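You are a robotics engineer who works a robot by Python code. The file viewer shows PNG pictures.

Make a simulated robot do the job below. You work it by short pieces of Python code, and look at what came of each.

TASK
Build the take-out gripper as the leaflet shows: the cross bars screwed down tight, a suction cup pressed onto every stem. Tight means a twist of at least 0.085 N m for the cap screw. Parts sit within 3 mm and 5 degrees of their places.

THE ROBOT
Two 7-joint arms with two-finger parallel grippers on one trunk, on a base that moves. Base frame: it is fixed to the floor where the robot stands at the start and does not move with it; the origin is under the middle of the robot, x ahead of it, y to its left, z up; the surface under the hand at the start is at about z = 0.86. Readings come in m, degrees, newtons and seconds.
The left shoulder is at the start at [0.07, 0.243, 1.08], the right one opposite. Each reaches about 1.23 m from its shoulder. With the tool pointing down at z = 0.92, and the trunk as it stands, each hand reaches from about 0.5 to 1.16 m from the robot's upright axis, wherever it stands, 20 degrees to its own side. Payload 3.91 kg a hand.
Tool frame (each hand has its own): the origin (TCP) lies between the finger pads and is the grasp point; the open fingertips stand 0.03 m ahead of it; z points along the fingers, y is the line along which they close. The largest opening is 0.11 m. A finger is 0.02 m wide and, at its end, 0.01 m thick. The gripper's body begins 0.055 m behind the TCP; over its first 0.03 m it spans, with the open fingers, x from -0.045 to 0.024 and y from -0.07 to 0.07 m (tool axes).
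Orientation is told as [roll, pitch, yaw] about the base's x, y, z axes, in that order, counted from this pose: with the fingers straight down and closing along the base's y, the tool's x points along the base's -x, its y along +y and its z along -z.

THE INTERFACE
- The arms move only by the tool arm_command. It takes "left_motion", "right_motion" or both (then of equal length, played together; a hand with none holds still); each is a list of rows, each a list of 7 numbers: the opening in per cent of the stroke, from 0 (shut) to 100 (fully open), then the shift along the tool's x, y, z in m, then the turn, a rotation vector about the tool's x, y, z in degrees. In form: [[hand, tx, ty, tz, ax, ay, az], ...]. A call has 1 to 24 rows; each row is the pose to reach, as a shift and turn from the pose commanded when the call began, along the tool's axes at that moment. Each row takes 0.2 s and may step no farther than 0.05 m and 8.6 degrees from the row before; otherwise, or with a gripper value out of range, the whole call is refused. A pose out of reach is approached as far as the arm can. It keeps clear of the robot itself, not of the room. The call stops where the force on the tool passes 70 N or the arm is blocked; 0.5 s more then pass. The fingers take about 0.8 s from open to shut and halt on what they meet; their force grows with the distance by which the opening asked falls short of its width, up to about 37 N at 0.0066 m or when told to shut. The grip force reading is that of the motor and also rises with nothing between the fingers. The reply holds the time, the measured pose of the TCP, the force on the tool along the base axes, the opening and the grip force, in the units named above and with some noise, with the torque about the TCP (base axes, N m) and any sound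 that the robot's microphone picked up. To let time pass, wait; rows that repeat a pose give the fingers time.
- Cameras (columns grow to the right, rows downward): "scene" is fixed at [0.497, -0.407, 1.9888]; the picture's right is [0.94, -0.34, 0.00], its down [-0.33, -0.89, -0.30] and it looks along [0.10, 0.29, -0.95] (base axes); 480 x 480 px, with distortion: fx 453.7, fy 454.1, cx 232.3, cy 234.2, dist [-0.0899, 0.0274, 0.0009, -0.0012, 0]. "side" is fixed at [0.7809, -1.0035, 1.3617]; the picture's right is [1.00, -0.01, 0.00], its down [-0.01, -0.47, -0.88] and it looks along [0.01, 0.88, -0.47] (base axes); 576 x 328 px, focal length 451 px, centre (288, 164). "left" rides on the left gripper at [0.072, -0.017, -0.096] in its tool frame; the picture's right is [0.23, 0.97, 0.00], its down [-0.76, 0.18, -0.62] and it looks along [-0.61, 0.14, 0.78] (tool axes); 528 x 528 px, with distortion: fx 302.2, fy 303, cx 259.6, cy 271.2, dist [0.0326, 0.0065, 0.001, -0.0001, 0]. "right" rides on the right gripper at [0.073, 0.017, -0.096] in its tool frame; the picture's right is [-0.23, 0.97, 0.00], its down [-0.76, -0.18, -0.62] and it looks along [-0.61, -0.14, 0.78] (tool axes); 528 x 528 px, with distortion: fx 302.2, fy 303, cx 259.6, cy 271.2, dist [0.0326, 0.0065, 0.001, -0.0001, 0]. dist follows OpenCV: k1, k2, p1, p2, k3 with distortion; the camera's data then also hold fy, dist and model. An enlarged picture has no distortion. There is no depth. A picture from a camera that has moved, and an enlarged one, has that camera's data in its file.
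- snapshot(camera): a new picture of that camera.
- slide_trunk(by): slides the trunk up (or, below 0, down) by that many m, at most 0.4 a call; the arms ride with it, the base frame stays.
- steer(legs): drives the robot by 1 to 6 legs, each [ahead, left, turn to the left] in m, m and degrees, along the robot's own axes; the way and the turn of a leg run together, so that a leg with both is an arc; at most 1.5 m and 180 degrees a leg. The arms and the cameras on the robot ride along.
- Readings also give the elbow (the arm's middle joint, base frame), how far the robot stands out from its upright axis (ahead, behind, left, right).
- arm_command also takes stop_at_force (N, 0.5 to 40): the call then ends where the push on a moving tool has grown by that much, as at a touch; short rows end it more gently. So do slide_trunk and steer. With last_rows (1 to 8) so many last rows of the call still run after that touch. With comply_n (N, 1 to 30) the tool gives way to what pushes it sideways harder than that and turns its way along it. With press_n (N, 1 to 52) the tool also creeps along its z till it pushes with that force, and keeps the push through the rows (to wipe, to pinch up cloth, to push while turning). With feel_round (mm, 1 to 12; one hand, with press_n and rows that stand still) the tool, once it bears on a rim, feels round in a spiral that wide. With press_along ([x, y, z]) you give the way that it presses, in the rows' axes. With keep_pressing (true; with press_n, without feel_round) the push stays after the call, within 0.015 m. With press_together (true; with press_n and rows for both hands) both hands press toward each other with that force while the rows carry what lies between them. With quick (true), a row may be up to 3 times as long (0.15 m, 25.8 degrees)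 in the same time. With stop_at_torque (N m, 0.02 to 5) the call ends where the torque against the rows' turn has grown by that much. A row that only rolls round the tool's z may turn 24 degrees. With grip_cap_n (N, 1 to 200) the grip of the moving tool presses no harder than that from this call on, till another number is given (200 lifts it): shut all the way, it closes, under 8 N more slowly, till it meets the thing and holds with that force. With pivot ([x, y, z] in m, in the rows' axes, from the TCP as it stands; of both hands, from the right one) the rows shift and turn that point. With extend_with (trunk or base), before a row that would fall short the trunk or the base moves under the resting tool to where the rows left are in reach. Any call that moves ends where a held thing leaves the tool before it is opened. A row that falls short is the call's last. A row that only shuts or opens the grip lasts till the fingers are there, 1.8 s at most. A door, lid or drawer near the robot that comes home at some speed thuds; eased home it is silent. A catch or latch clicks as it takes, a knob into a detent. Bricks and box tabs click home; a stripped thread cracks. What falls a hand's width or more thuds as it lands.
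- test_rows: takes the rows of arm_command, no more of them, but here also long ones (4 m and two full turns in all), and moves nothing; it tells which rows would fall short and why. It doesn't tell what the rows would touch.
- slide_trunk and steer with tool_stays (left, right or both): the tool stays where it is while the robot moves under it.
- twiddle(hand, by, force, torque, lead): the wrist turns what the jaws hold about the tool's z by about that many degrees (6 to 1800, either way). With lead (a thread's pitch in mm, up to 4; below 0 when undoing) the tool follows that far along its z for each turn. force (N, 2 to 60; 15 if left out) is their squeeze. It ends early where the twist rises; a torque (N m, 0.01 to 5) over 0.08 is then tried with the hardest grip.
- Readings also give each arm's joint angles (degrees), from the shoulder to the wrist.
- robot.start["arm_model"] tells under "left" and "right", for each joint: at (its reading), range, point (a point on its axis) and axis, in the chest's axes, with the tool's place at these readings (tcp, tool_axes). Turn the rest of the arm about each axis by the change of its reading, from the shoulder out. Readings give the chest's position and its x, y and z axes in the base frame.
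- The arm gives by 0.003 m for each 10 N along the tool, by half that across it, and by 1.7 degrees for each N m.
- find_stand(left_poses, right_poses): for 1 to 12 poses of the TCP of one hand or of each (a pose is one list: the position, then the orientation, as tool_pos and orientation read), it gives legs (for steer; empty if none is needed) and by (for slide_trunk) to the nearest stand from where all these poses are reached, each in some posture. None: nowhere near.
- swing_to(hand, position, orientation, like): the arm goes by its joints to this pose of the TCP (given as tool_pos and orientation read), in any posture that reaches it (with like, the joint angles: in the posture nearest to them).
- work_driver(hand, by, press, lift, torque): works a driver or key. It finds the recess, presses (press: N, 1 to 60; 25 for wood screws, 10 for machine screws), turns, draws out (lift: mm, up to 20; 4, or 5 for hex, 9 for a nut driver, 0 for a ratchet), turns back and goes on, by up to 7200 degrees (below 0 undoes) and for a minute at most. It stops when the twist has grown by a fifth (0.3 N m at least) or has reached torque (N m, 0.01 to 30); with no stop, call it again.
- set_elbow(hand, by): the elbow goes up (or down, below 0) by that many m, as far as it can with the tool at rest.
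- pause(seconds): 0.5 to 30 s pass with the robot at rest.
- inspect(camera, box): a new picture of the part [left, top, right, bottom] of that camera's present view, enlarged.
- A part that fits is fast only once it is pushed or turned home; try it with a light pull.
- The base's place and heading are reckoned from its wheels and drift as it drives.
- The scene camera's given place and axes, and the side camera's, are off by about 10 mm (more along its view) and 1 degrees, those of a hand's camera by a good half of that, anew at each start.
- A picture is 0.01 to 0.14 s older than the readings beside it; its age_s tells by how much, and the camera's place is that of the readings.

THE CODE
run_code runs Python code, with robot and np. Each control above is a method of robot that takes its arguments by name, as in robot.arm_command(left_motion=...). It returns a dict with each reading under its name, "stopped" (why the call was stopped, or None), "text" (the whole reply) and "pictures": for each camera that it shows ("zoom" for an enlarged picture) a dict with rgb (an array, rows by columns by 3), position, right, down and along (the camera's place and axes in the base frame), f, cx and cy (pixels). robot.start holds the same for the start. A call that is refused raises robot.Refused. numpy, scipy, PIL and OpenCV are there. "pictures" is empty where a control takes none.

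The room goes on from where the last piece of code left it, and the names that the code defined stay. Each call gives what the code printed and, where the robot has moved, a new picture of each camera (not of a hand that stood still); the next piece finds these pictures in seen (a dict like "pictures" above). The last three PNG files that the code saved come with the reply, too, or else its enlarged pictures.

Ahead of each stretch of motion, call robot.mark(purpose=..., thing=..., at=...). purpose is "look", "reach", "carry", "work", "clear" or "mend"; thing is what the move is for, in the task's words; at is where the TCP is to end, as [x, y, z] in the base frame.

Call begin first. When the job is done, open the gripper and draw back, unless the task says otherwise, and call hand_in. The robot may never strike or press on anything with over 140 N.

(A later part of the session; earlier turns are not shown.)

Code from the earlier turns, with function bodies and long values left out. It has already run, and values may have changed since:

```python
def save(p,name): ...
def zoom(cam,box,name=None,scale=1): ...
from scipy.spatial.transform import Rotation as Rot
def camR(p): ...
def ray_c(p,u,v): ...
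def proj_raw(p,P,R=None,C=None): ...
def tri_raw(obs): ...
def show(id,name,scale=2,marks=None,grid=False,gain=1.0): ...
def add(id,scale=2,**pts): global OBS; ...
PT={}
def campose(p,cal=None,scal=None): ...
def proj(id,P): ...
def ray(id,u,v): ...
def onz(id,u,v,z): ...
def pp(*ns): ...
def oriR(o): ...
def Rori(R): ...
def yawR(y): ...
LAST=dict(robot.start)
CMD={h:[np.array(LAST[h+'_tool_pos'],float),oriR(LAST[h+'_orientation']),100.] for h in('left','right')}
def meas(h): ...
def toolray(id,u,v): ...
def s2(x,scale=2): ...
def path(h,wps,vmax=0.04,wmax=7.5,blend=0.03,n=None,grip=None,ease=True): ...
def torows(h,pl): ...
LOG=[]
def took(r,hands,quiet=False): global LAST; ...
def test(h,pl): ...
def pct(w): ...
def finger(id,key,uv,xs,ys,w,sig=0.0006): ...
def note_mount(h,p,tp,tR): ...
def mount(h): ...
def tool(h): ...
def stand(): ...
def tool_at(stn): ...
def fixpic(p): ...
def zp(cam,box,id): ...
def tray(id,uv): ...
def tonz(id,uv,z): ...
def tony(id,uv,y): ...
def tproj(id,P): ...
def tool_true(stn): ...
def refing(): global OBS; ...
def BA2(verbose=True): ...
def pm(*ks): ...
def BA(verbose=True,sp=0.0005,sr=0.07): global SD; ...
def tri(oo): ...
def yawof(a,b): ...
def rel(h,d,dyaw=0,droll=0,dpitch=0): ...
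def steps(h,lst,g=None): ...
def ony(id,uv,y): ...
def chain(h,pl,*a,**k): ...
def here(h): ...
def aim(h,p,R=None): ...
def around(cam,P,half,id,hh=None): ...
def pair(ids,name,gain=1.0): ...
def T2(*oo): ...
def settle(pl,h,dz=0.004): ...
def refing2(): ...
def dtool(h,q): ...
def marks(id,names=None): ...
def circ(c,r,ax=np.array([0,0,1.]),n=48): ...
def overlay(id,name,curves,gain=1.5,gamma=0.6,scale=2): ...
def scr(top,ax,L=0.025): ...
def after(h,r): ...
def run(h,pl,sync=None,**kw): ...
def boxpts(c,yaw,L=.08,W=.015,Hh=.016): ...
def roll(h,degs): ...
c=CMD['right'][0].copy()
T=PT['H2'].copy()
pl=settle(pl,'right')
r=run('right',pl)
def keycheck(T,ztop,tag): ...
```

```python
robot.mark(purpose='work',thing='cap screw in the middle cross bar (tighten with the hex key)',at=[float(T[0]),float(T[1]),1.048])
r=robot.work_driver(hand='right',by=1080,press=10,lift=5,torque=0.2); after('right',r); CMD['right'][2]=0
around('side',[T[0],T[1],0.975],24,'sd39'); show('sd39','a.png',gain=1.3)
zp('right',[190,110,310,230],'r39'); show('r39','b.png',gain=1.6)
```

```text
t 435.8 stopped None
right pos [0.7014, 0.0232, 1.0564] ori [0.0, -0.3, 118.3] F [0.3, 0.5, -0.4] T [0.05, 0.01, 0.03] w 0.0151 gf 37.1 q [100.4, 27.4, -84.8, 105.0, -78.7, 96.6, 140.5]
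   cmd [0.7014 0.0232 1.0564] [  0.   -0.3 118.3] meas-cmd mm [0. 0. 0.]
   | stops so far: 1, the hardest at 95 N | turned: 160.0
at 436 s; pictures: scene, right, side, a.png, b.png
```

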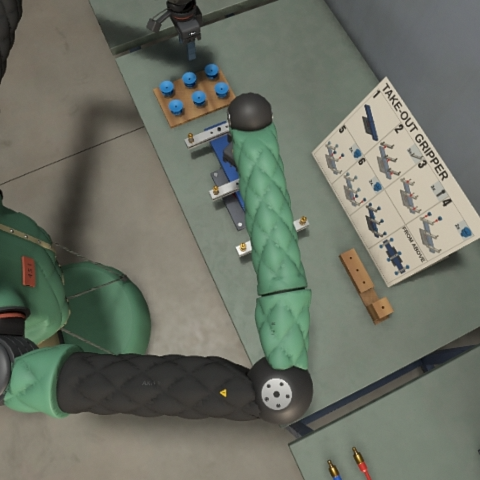

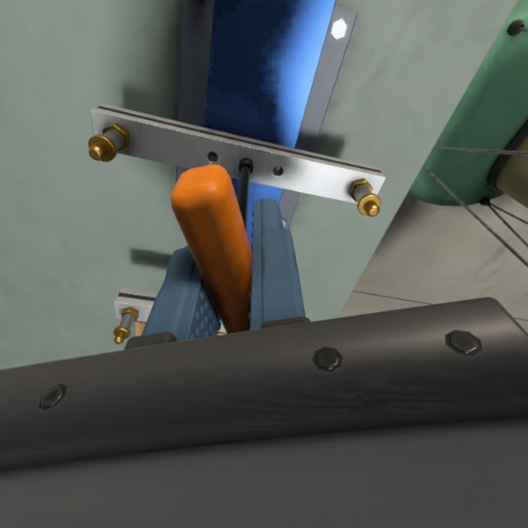

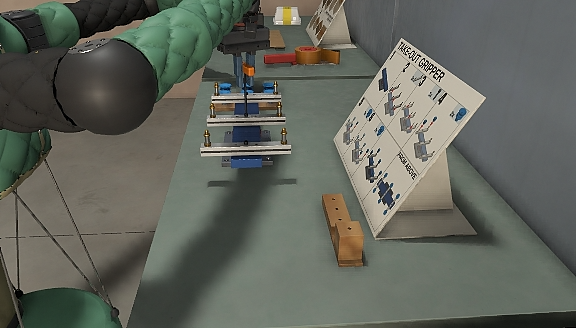

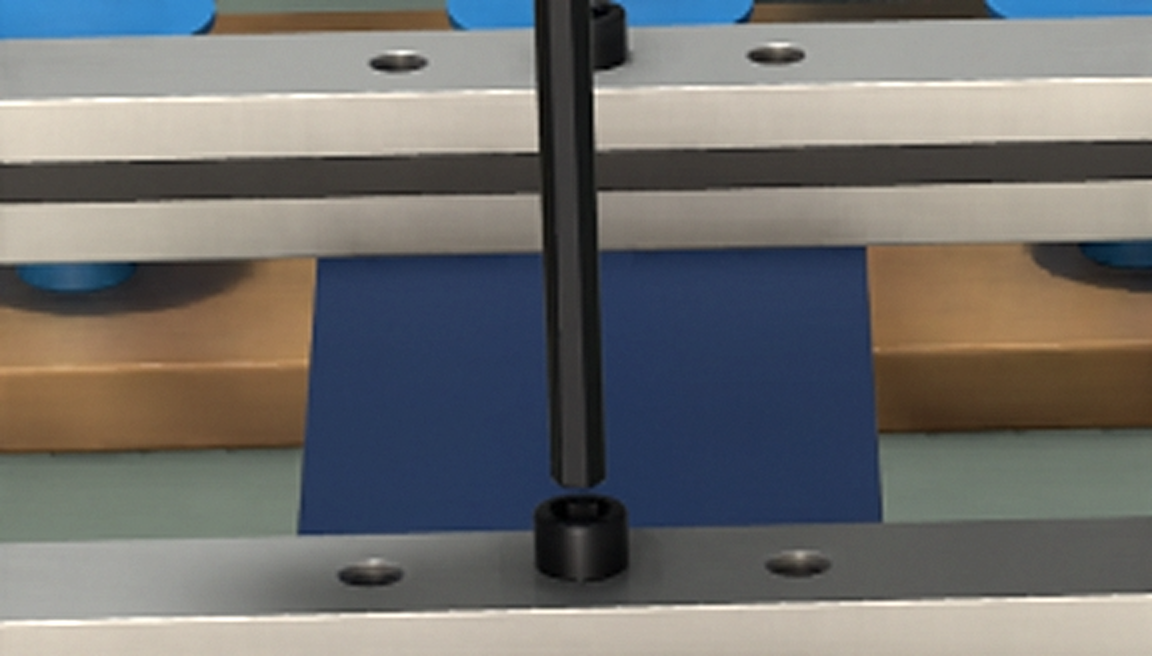

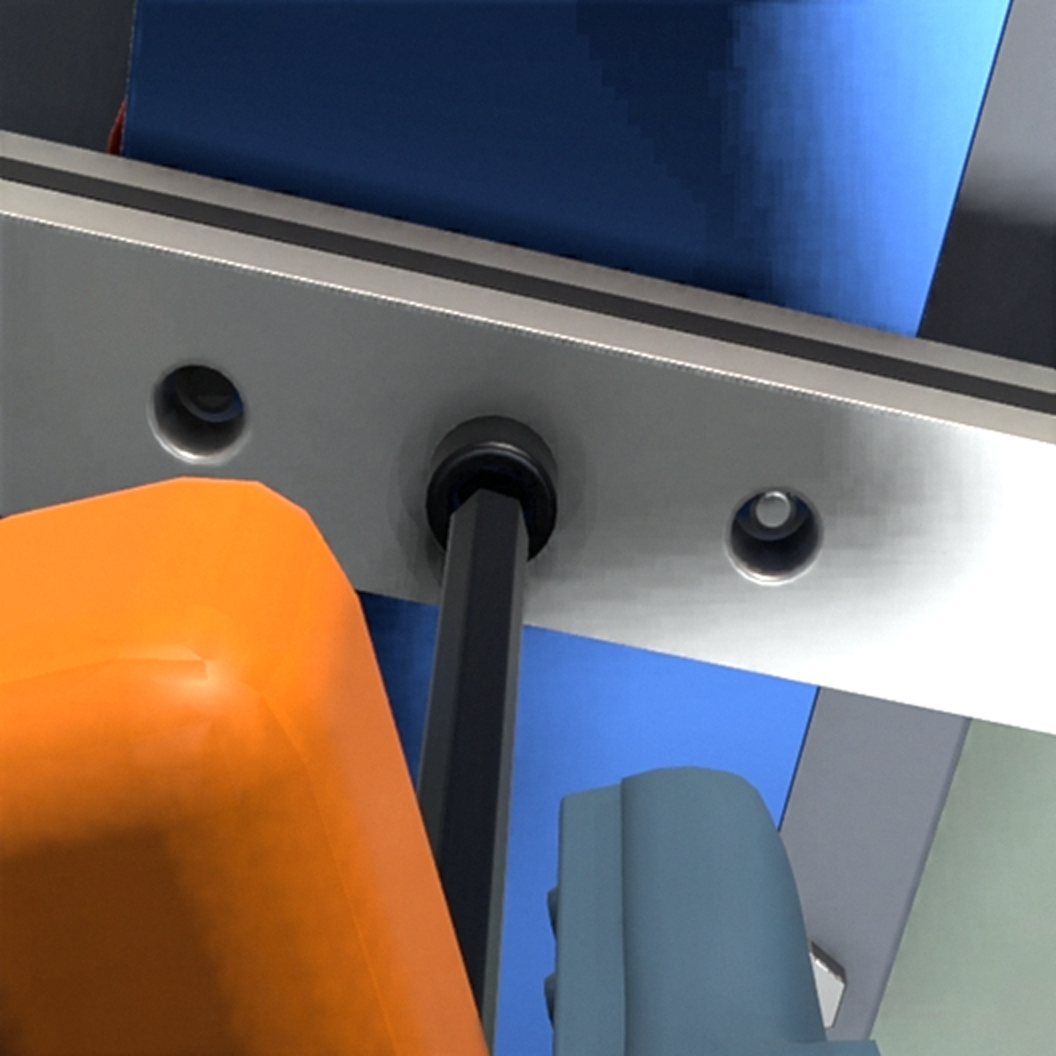

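```python
r=robot.work_driver(hand='right',by=720,press=10,lift=5,torque=0.2); after('right',r); CMD['right'][2]=0
around('side',[T[0],T[1],0.975],24,'sd40'); show('sd40','a.png',gain=1.3)
zp('right',[190,110,310,230],'r40'); show('r40','b.png',gain=1.6)
```

```text
t 462.5 stopped the twist has grown
right pos [0.7008, 0.0239, 1.0489] ori [0.1, -0.7, -42.8] F [0.5, 0.4, 1.9] T [0.04, -0.09, 0.02] w 0.0151 gf 37.4 q [96.4, 27.0, -80.9, 105.7, -82.4, 99.9, -57.5]
   cmd [0.7008 0.0239 1.0489] [  0.1  -0.7 -42.8] meas-cmd mm [0. 0. 0.]
   | stops so far: 1, the hardest at 95 N | turned: 201.0 | stopped: the twist has grown
at 462 s; pictures: scene, right, side, a.png, b.png
```

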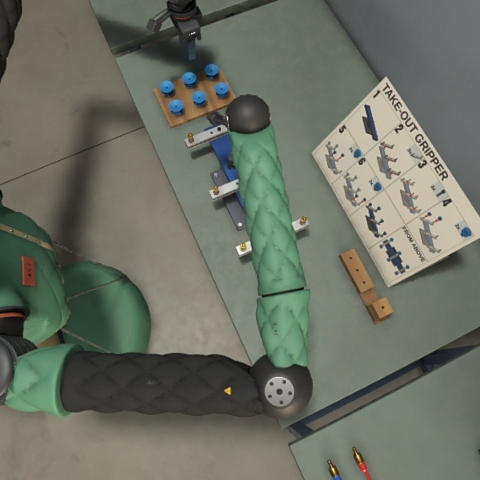

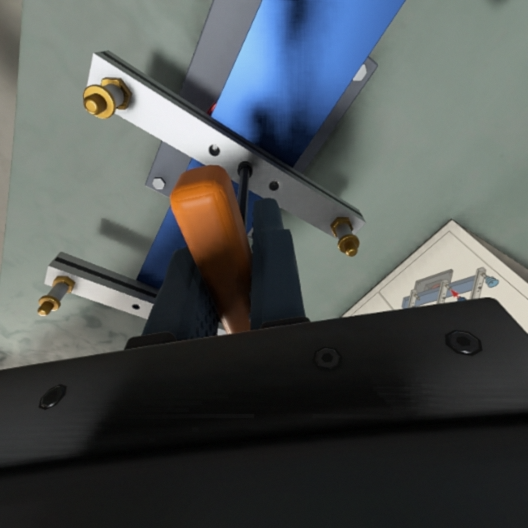

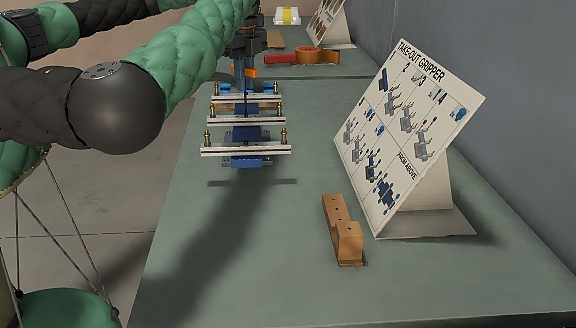

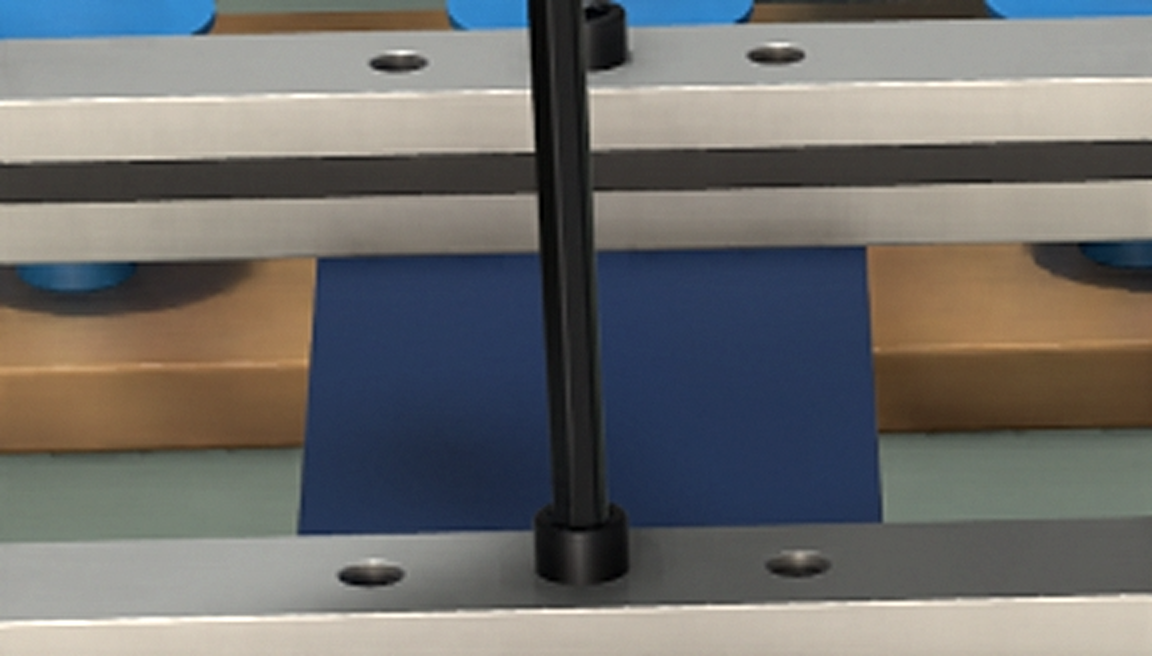

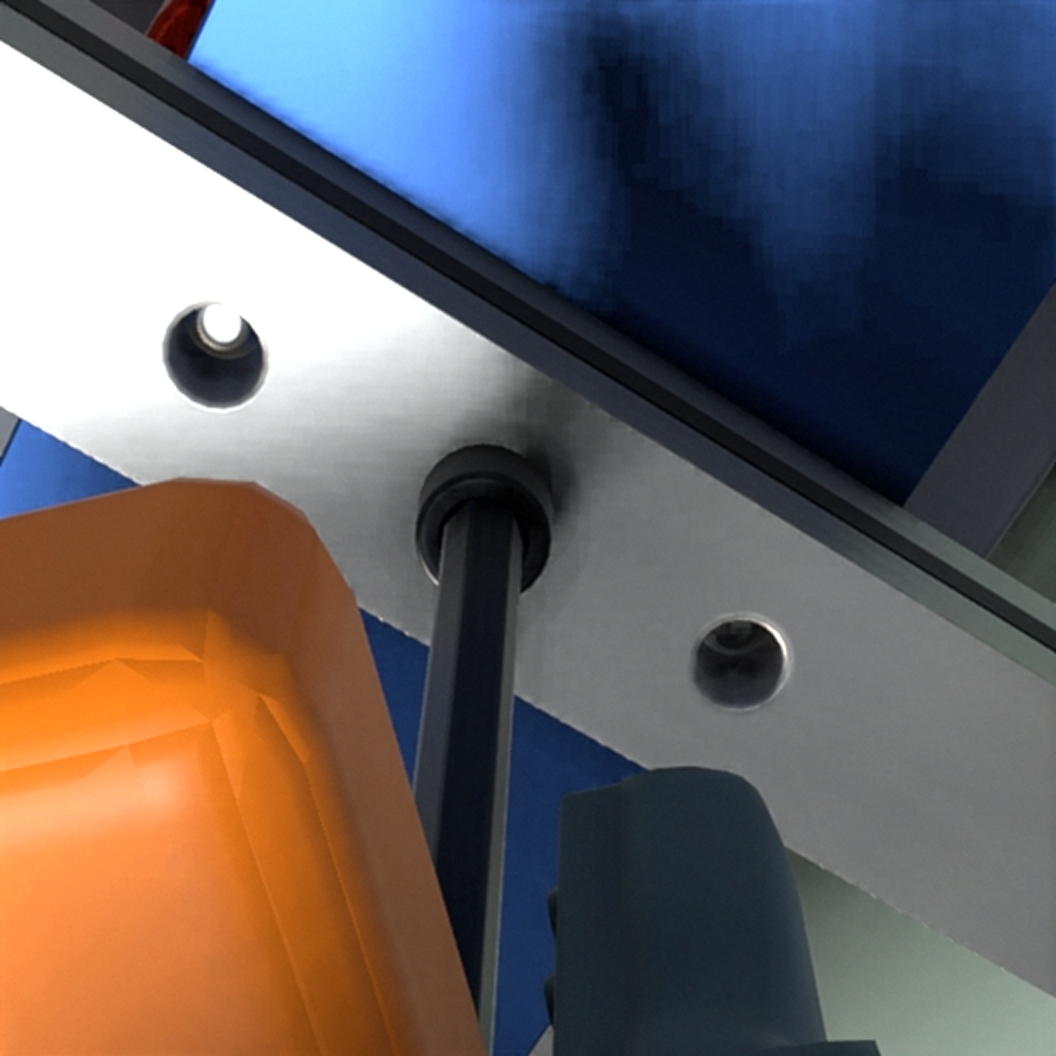

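```python
c=CMD['right'][0].copy(); T=PT['H3'].copy()
robot.mark(purpose='carry',thing='hex key to the cap screw in the right cross bar',at=[float(T[0]),float(T[1]),1.059])
pl=steps('right',[([0,0,0.003],0.5),([0,0,0.010],0.5)])
pl=chain('right',pl,[([c[0],c[1],1.078],-40,0.015),([T[0],T[1],1.078],8,0.012),([T[0],T[1],1.063],10)],vmax=0.035,wmax=7.5)
pl=settle(pl,'right'); r=run('right',pl); stand()
keycheck(T,0.9565,'3')
```

```text
t 465.6 stopped None
right pos [0.7108, -0.1368, 1.0576] ori [0.1, 0.0, 9.8] F [-0.7, -0.3, 0.1] T [-0.02, -0.03, -0.01] w 0.0151 gf 37.1 q [96.0, 42.5, -79.8, 110.2, -81.2, 101.4, -120.9]
   cmd [ 0.711 -0.136  1.059] [ 0.  0. 10.] meas-cmd mm [-0.2 -0.8 -1.4]
   | right joints allow a turn about the tool's z of: [300.0, -50.0] | stops so far: 1, the hardest at 95 N
[ 0.71   -0.1377  1.058 ] [ 0.0593 -0.0498  9.7868]
at 466 s; pictures: scene, right, side, a.png, b.png
```

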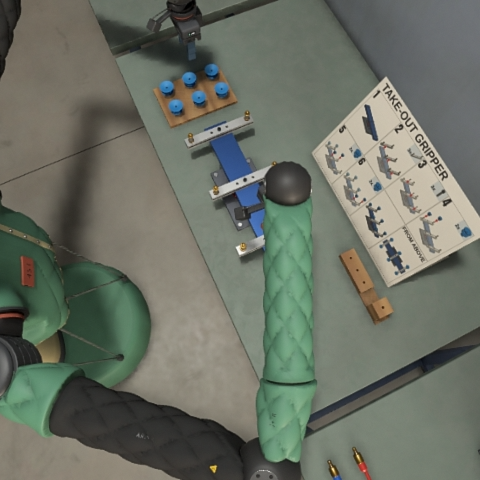

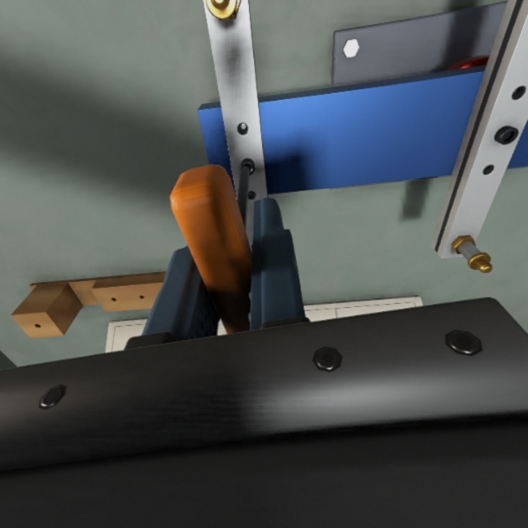

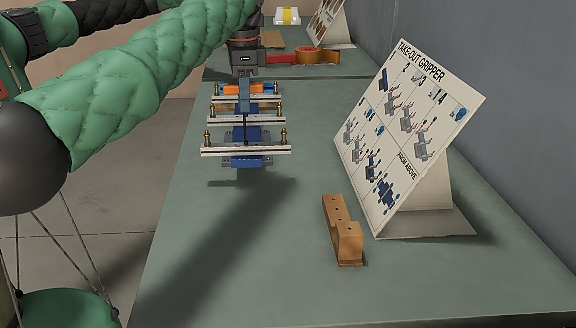

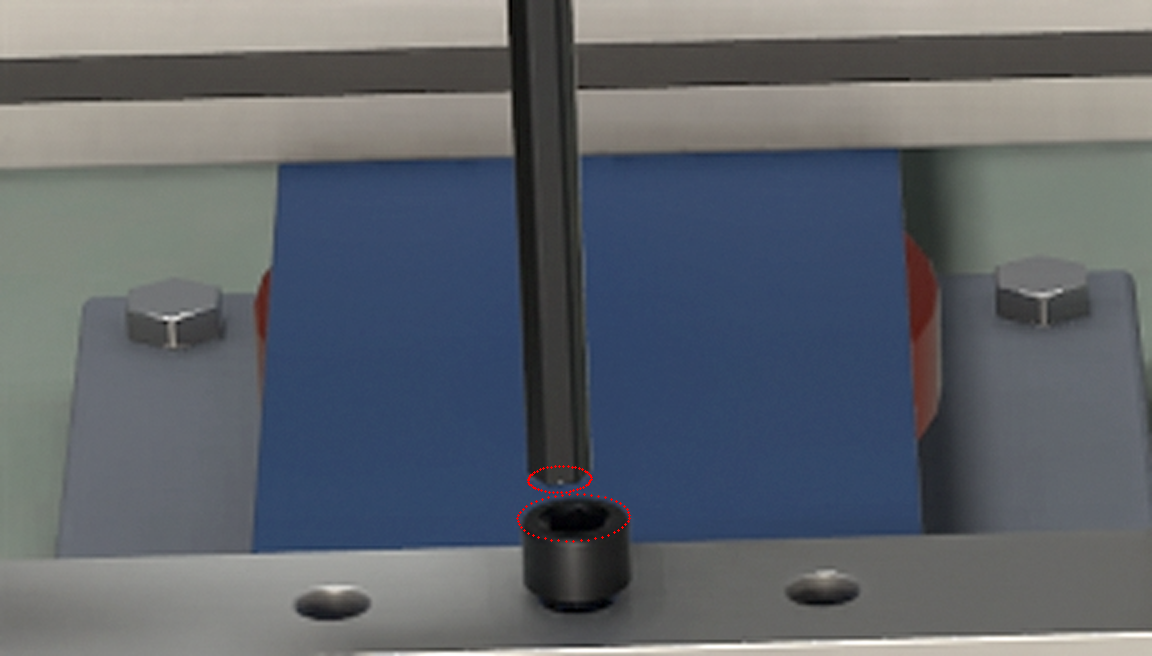

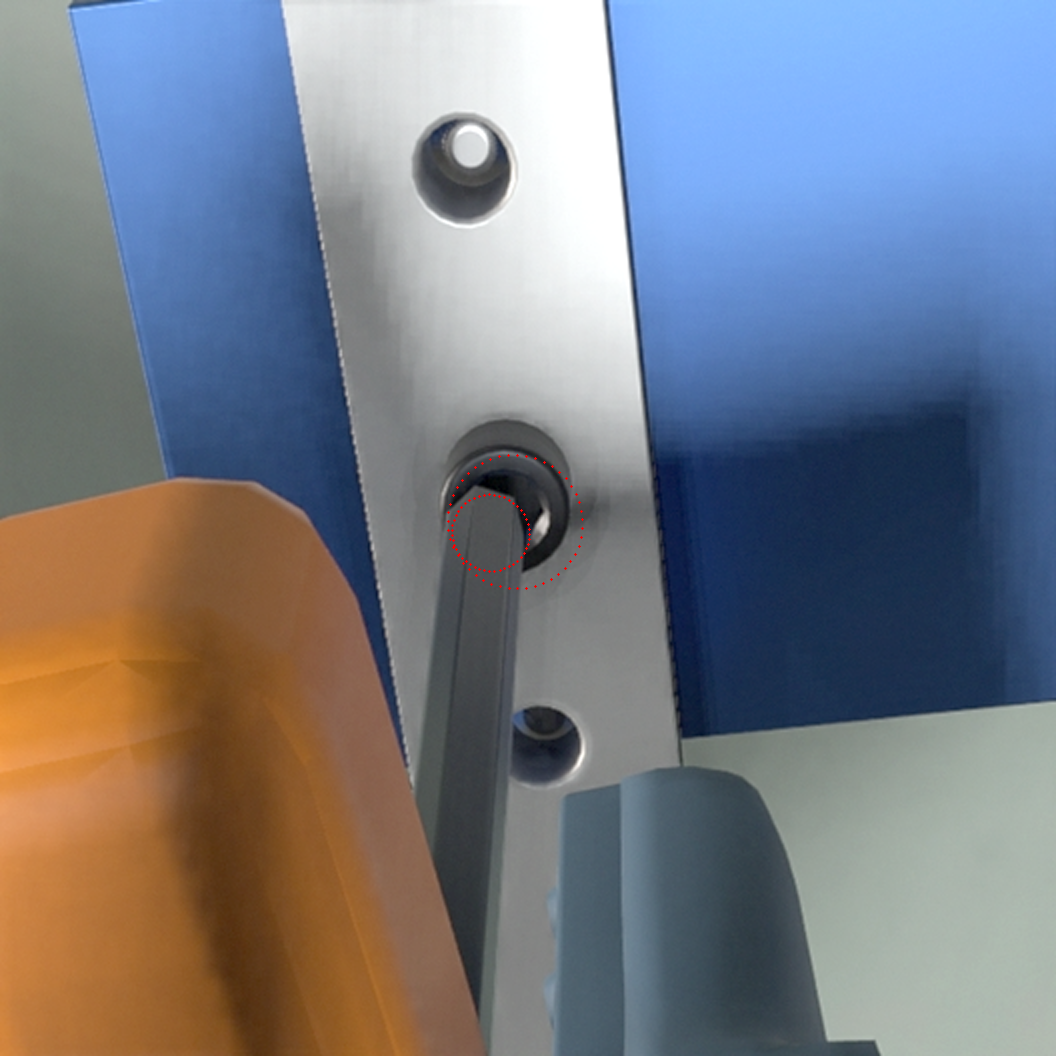

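```python
r=run('right',steps('right',[[0.0011,0.0011,-0.0005]]))
robot.mark(purpose='work',thing='cap screw in the right cross bar (tighten with the hex key)',at=[float(T[0]),float(T[1]),1.048])
r=robot.work_driver(hand='right',by=1080,press=10,lift=5,torque=0.2); after('right',r); CMD['right'][2]=0
around('side',[T[0],T[1],0.975],24,'sd41'); show('sd41','a.png',gain=1.3)
zp('right',[190,110,310,230],'r41'); show('r41','b.png',gain=1.6)
```

```text
t 466.1 stopped None
right pos [0.7128, -0.136, 1.0577] ori [0.2, 0.0, 9.8] F [-0.5, -0.7, -1.4] T [0.0, 0.01, 0.0] w 0.0151 gf 37.0 q [96.0, 42.4, -79.8, 110.0, -81.3, 101.4, -120.9]
   cmd [ 0.7121 -0.1349  1.0585] [ 0.  0. 10.] meas-cmd mm [ 0.7 -1.1 -0.8]
   | right joints allow a turn about the tool's z of: [300.0, -50.0] | stops so far: 1, the hardest at 95 N
t 527.4 stopped None
right pos [0.7105, -0.1365, 1.0538] ori [0.2, -0.7, 104.3] F [-0.1, -0.8, -0.5] T [0.05, 0.0, 0.04] w 0.0151 gf 36.8 q [98.3, 42.9, -83.0, 110.1, -79.8, 98.9, 144.2]
   cmd [ 0.7105 -0.1365  1.0538] [  0.2  -0.7 104.3] meas-cmd mm [0. 0. 0.]
   | stops so far: 1, the hardest at 95 N | turned: 361.0
at 527 s; pictures: scene, right, side, a.png, b.png
```

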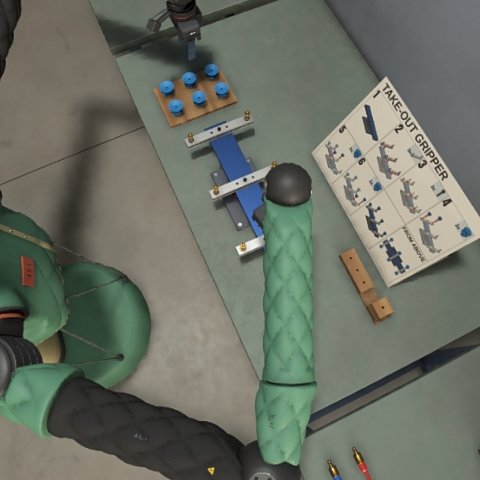

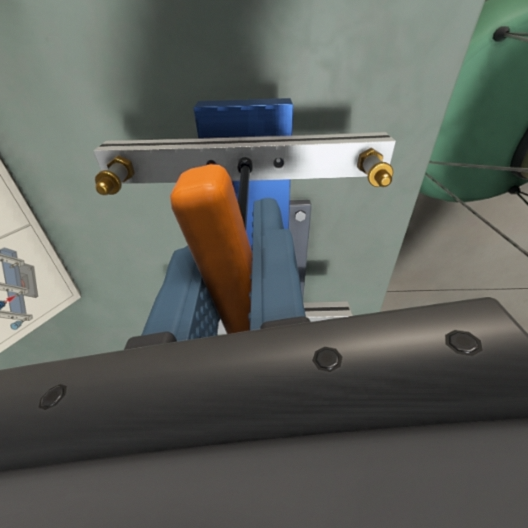

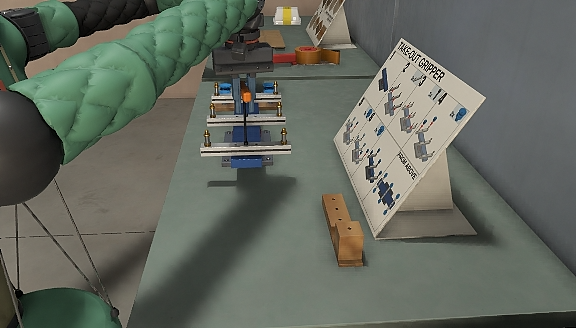

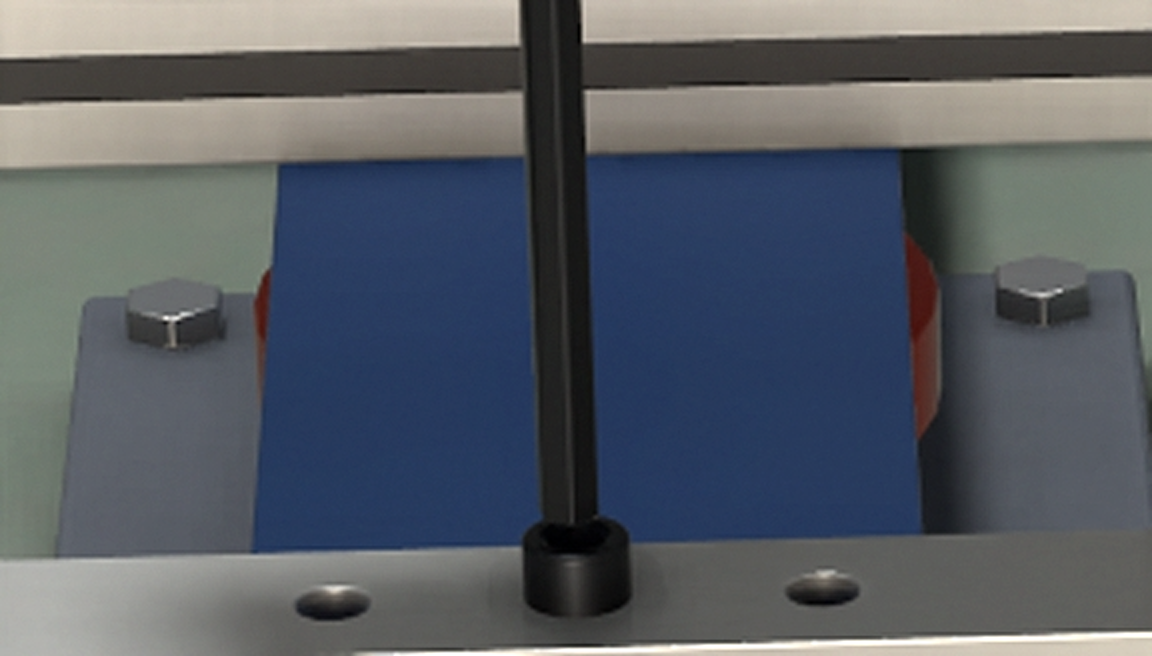

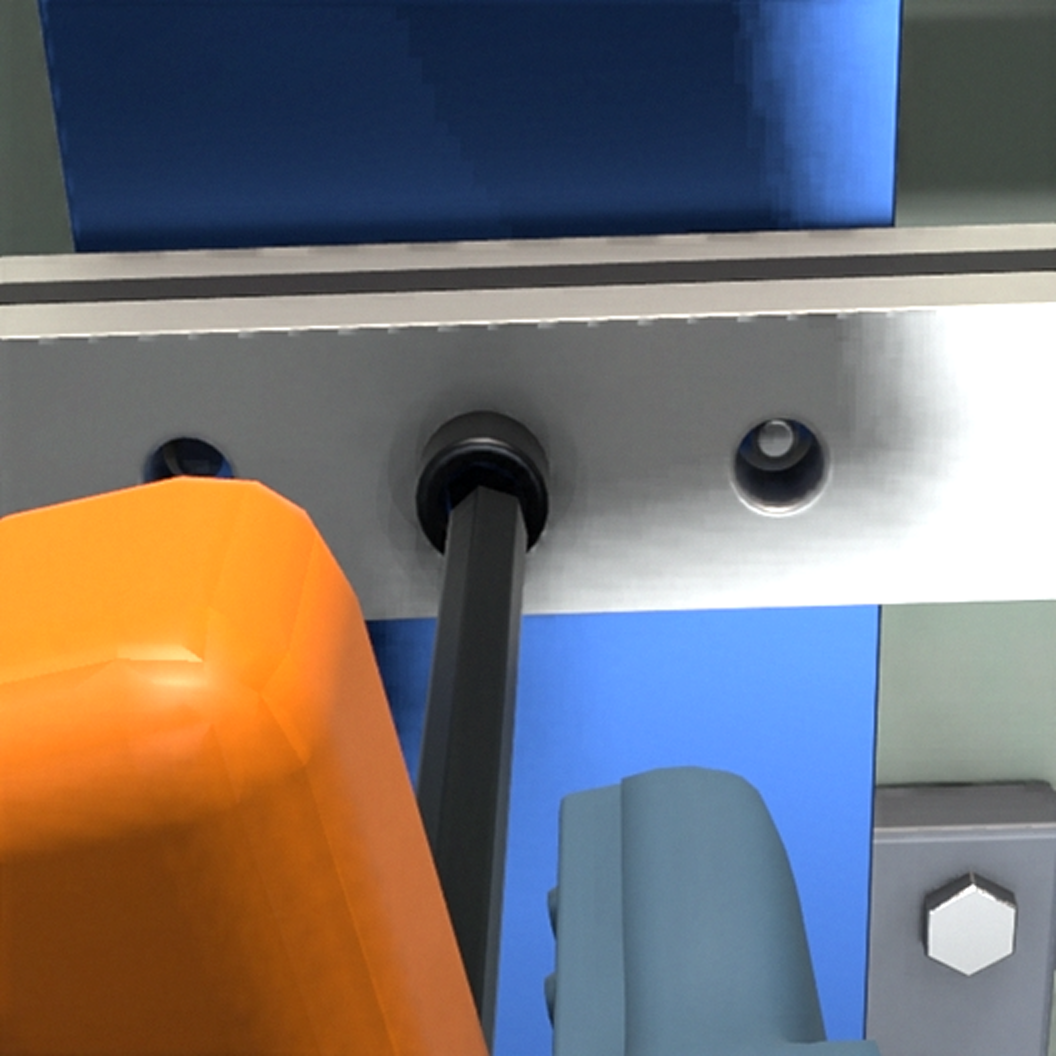

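```python
p,R=CMD['right'][0],CMD['right'][1]; tipw=p+R@[0,0,0.097]; Rn=yawR(Rori(R)[2]); pn=tipw-Rn@[0,0,0.097]+[0.0003,0.0003,0.002]
r=run('right',[(pn,Rn,0)])
r=robot.work_driver(hand='right',by=720,press=10,lift=5,torque=0.2); after('right',r); CMD['right'][2]=0
around('side',[T[0],T[1],0.975],24,'sd42'); show('sd42','a.png',gain=1.3)
zp('right',[190,110,310,230],'r42'); show('r42','b.png',gain=1.6)
```

```text
t 528.0 stopped None
right pos [0.7087, -0.136, 1.0557] ori [-0.5, -0.2, 104.3] F [-0.1, -0.6, -0.4] T [0.0, 0.0, -0.03] w 0.0151 gf 36.6 q [98.5, 42.8, -83.0, 110.4, -80.2, 99.0, 144.4]
   cmd [ 0.7102 -0.1351  1.0558] [  0.    0.  104.3] meas-cmd mm [-1.5 -0.9 -0.1]
   | right joints allow a turn about the tool's z of: [30.0, -310.0] | stops so far: 1, the hardest at 95 N
t 549.1 stopped the twist has grown
right pos [0.7108, -0.1357, 1.0482] ori [-0.1, -0.4, -124.9] F [0.6, 0.0, 1.6] T [-0.06, -0.02, 0.02] w 0.0151 gf 36.8 q [96.3, 42.5, -81.1, 110.1, -81.2, 100.8, 13.7]
   cmd [ 0.7108 -0.1357  1.0482] [  -0.1   -0.4 -124.9] meas-cmd mm [0. 0. 0.]
   | stops so far: 1, the hardest at 95 N | turned: 91.0 | stopped: the twist has grown
at 549 s; pictures: scene, right, side, a.png, b.png
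```

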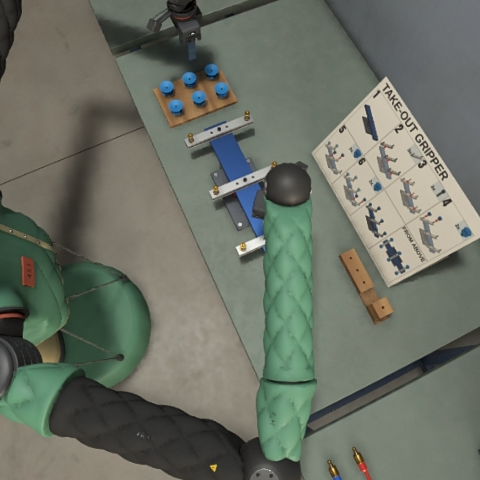

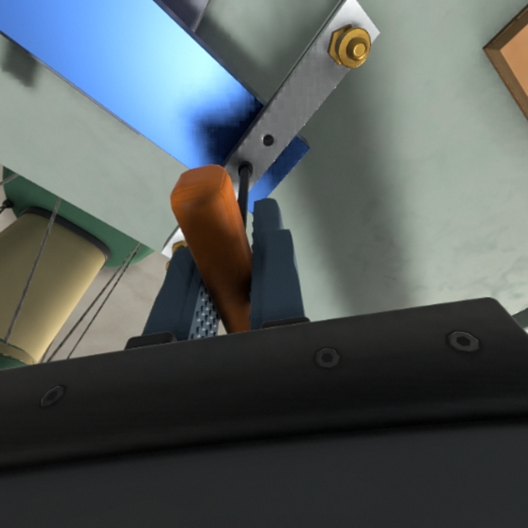

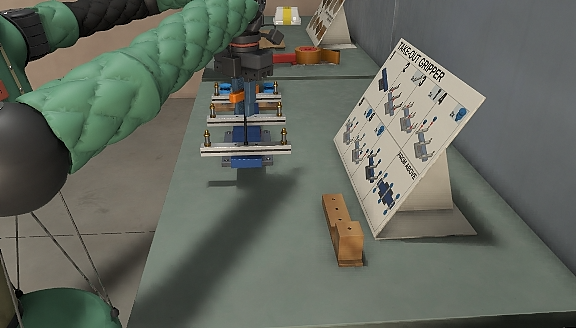

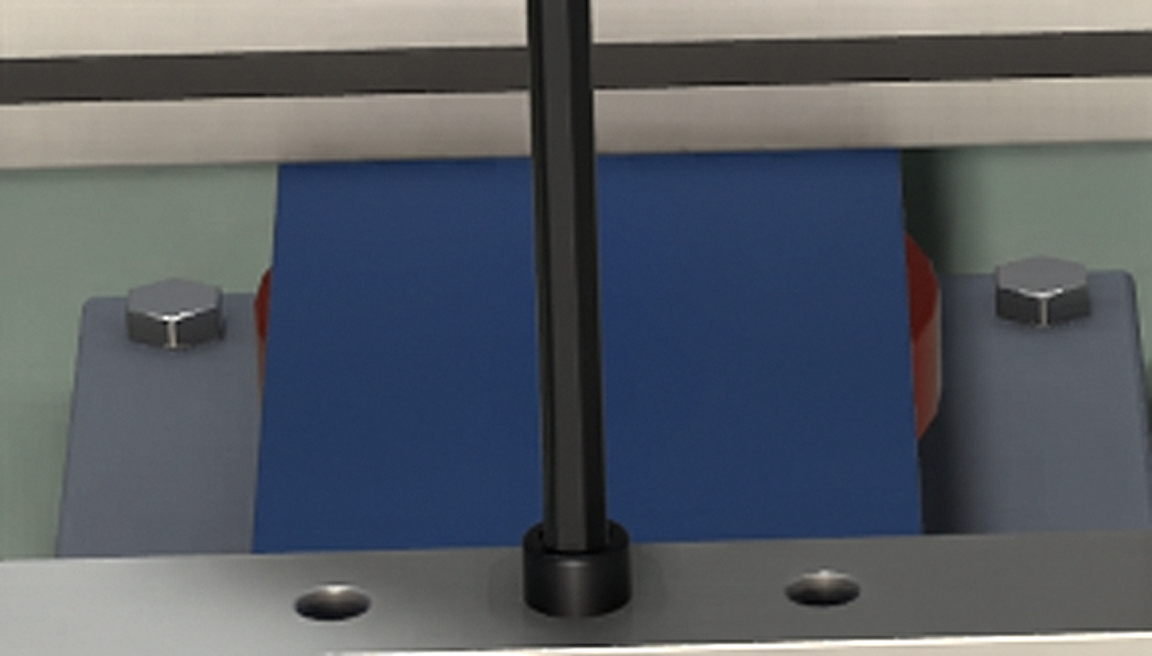

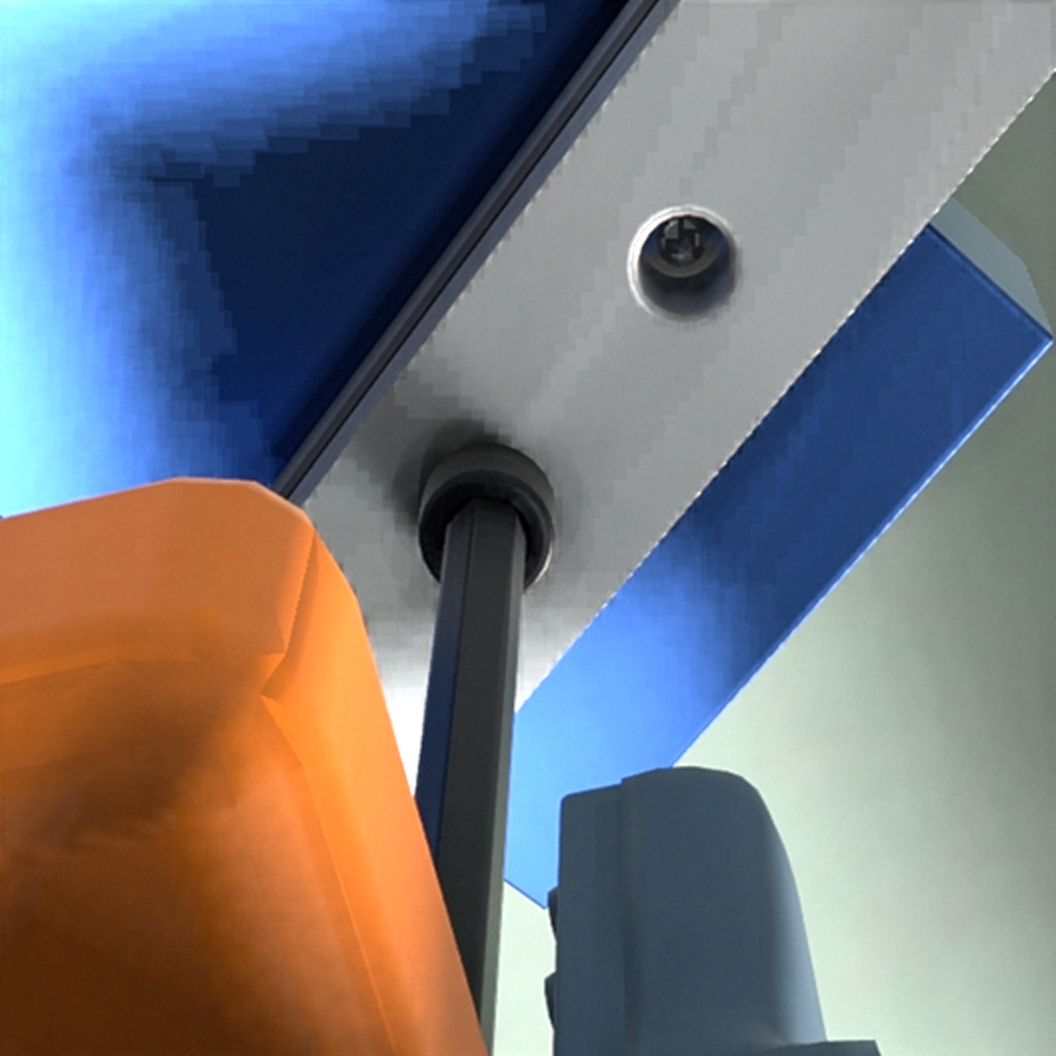

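```python
c=CMD['right'][0].copy(); K=PT['Kh'].copy()
robot.mark(purpose='carry',thing='hex key back into its block',at=[float(K[0]),float(K[1]),0.962])
pl=steps('right',[([0,0,0.003],0.5),([0,0,0.010],0.5)])
pl=chain('right',pl,[([c[0]+0.002,c[1]-0.003,1.078],-132,0.015),([K[0],K[1],1.068],99,0.03),([K[0]-0.0003,K[1],1.0205],93.5)],vmax=0.04,wmax=8.0)
pl=settle(pl,'right'); print(len(pl)); print(np.round([np.r_[p,Rori(R)[2]] for p,R,g in pl],3)); test('right',pl[:24])
```

```text
25
[[   0.711   -0.136    1.051 -124.4  ]
 [   0.711   -0.136    1.058 -124.4  ]
 [   0.712   -0.137    1.066 -127.412]
 [   0.716   -0.143    1.076 -133.44 ]
 [   0.726   -0.156    1.077 -140.98 ]
 [   0.736   -0.171    1.077 -148.521]
 [   0.747   -0.186    1.076 -156.061]
 [   0.758   -0.2      1.076 -163.601]
 [   0.769   -0.215    1.075 -171.142]
 [   0.78    -0.23     1.074 -178.682]
 [   0.79    -0.244    1.074  173.778]
 [   0.801   -0.259    1.073  166.237]
 [   0.812   -0.274    1.073  158.697]
 [   0.823   -0.288    1.072  151.157]
 [   0.834   -0.303    1.071  143.616]
 [   0.844   -0.318    1.071  136.076]
 [   0.855   -0.333    1.07   128.536]
 [   0.866   -0.347    1.07   120.995]
 [   0.877   -0.362    1.069  113.455]
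 [   0.887   -0.376    1.067  105.914]
 [   0.896   -0.388    1.055   98.374]
 [   0.897   -0.39     1.032   94.81 ]
 [   0.897   -0.39     1.02    93.5  ]
 [   0.897   -0.39     1.018   93.5  ]
 [   0.897   -0.39     1.016   93.5  ]]
24 every row is in reach
at 549 s; pictures: scene, side
```

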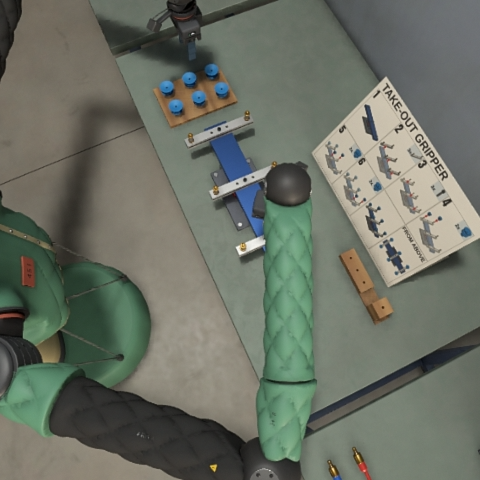

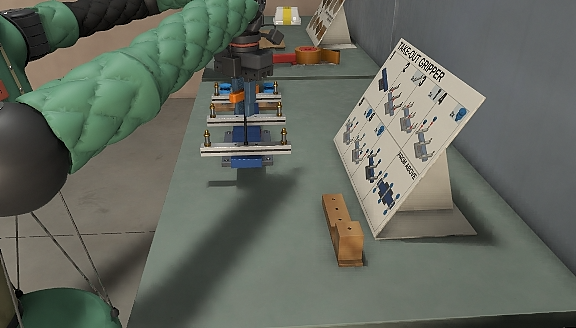

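```python
r=run('right',pl[:23]+pl[24:]); stand()
around('side',K+[0,0,0.012],24,'sd43'); tp,tR=here('right')
cs=[circ(K,.0035),circ(tp+tR@[0,0,0.097],.0028,tR[:,2])]
overlay('sd43','a.png',cs,gain=1.1,gamma=.8)
zp('right',[190,110,310,230],'r43'); overlay('r43','b.png',cs,gain=1.3,gamma=.7); print(tp,Rori(tR))
```

```text
t 554.2 stopped None
right pos [0.899, -0.3908, 1.017] ori [0.0, 0.0, 93.8] F [-0.9, 0.6, -0.5] T [-0.03, -0.02, 0.0] w 0.0151 gf 37.0 q [97.8, 48.9, -88.6, 81.0, -86.4, 97.5, 118.5]
   cmd [ 0.8972 -0.3901  1.0165] [ 0.   0.  93.5] meas-cmd mm [ 1.8 -0.7  0.5]
   | right joints allow a turn about the tool's z of: [50.0, -290.0] | stops so far: 1, the hardest at 95 N
[ 0.8989 -0.3915  1.0169] [ 0.0236 -0.0615 93.8692]
at 554 s; pictures: scene, right, side, a.png, b.png
```

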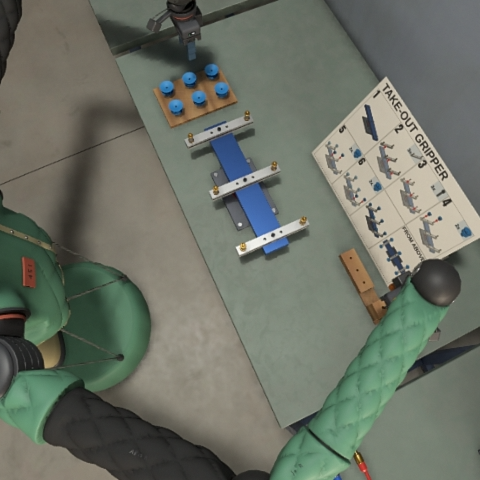

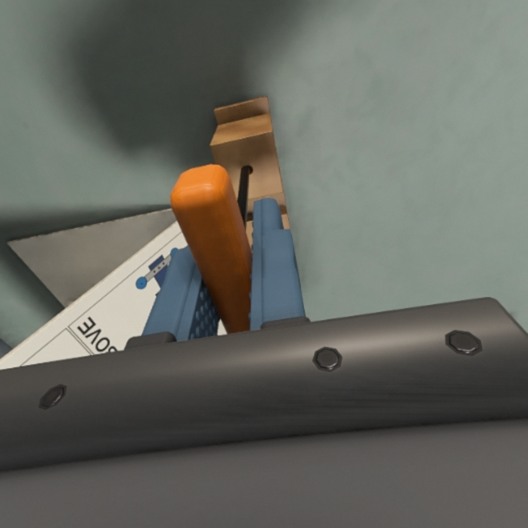

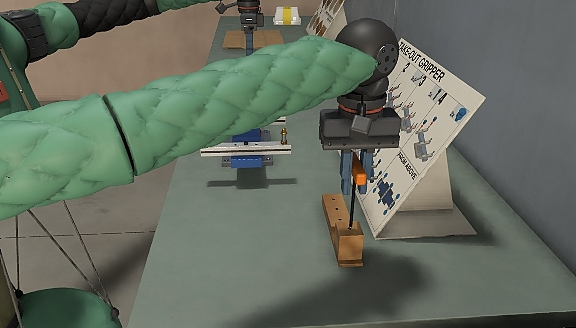

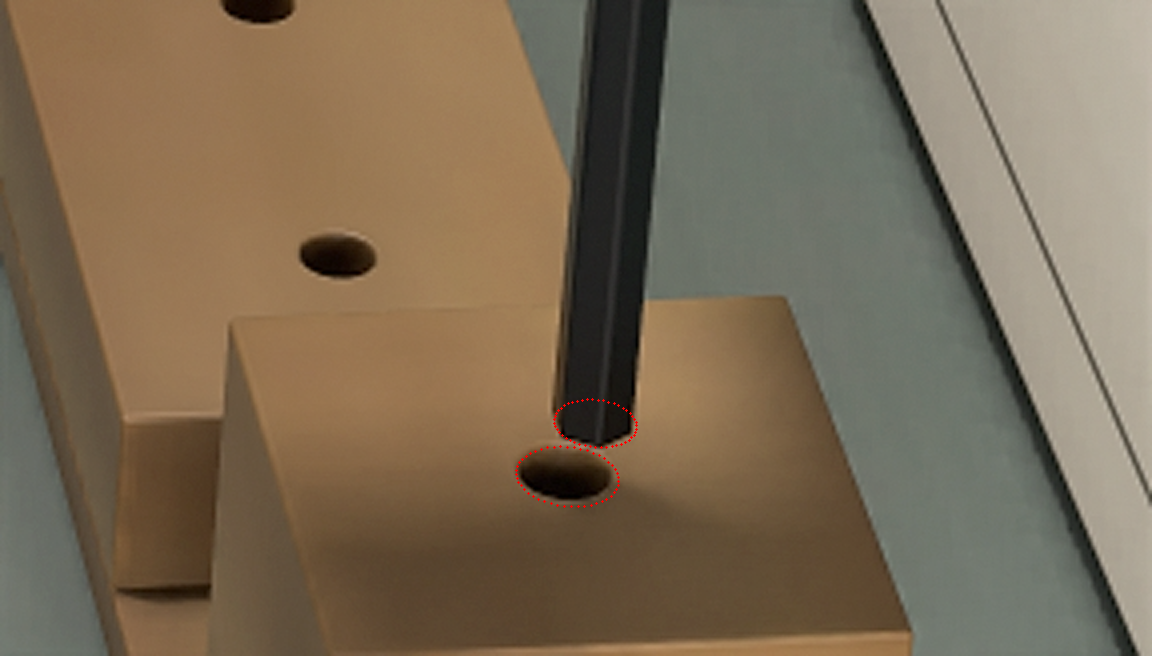

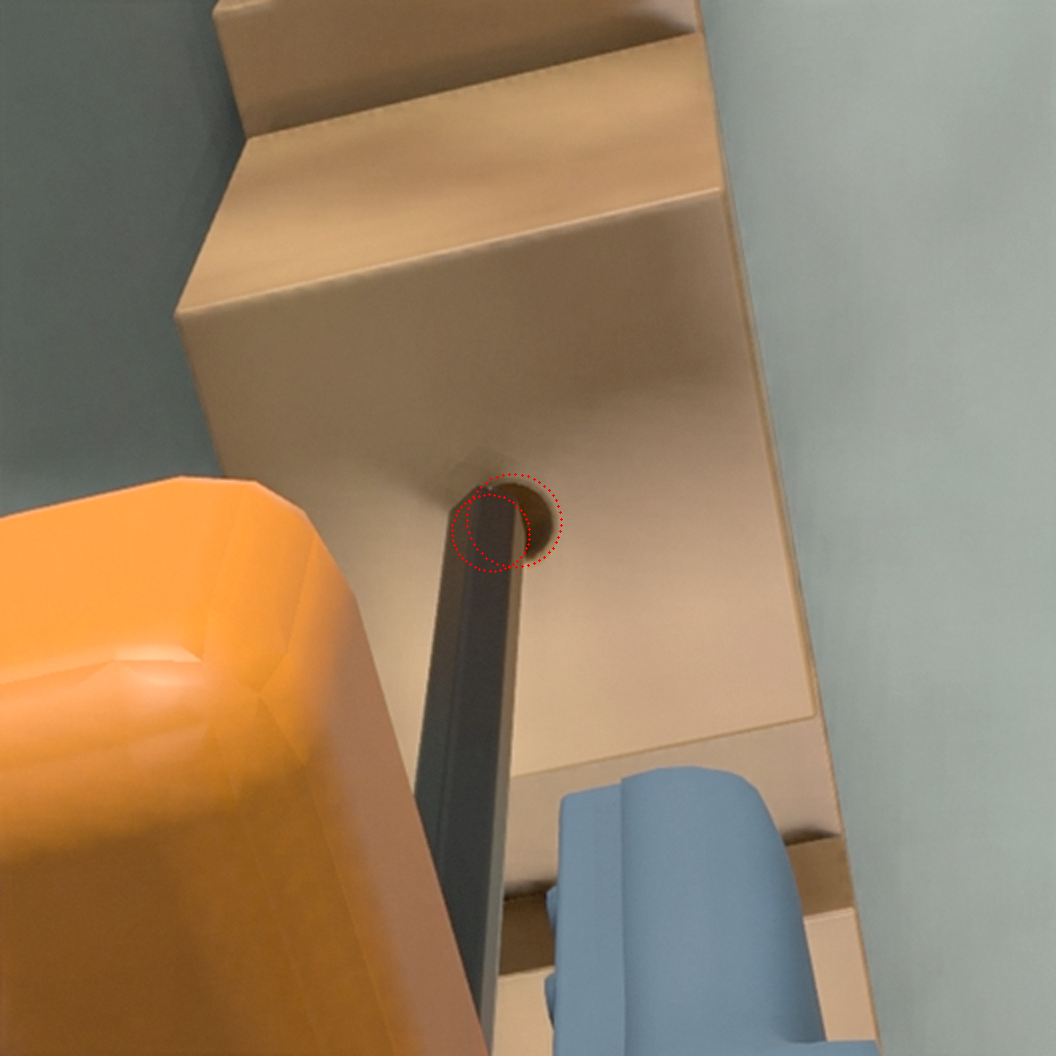

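```python
tip=T2(('r43',(486,527)),('sd43',(595,420))); hole=T2(('r43',(511,524)),('sd43',(566,473))); print(tip,hole,hole-tip)
d=hole-tip
r=run('right',steps('right',[[d[0]*.85,d[1]*.85,-0.002],[d[0]*.85,d[1]*.85,-0.0035]])); stand()
around('side',K+[0,0,0.012],24,'sd44'); show('sd44','a.png',gain=1.2)
zp('right',[215,140,275,200],'r44'); show('r44','b.png',gain=1.5)
```

```text
[ 0.8988 -0.3922  0.9207] [ 0.8976 -0.3899  0.9147] [-0.0013  0.0022 -0.006 ]
t 555.0 stopped None
right pos [0.8977, -0.3896, 1.0133] ori [0.0, 0.1, 93.8] F [-0.3, 0.9, -0.2] T [0.01, 0.0, 0.03] w 0.0151 gf 37.2 q [97.6, 48.9, -88.6, 81.3, -86.5, 97.3, 118.8]
   cmd [ 0.8961 -0.3882  1.013 ] [ 0.   0.  93.5] meas-cmd mm [ 1.6 -1.4  0.3]
   | right joints allow a turn about the tool's z of: [50.0, -290.0] | stops so far: 1, the hardest at 95 N
at 555 s; pictures: scene, right, side, a.png, b.png
```

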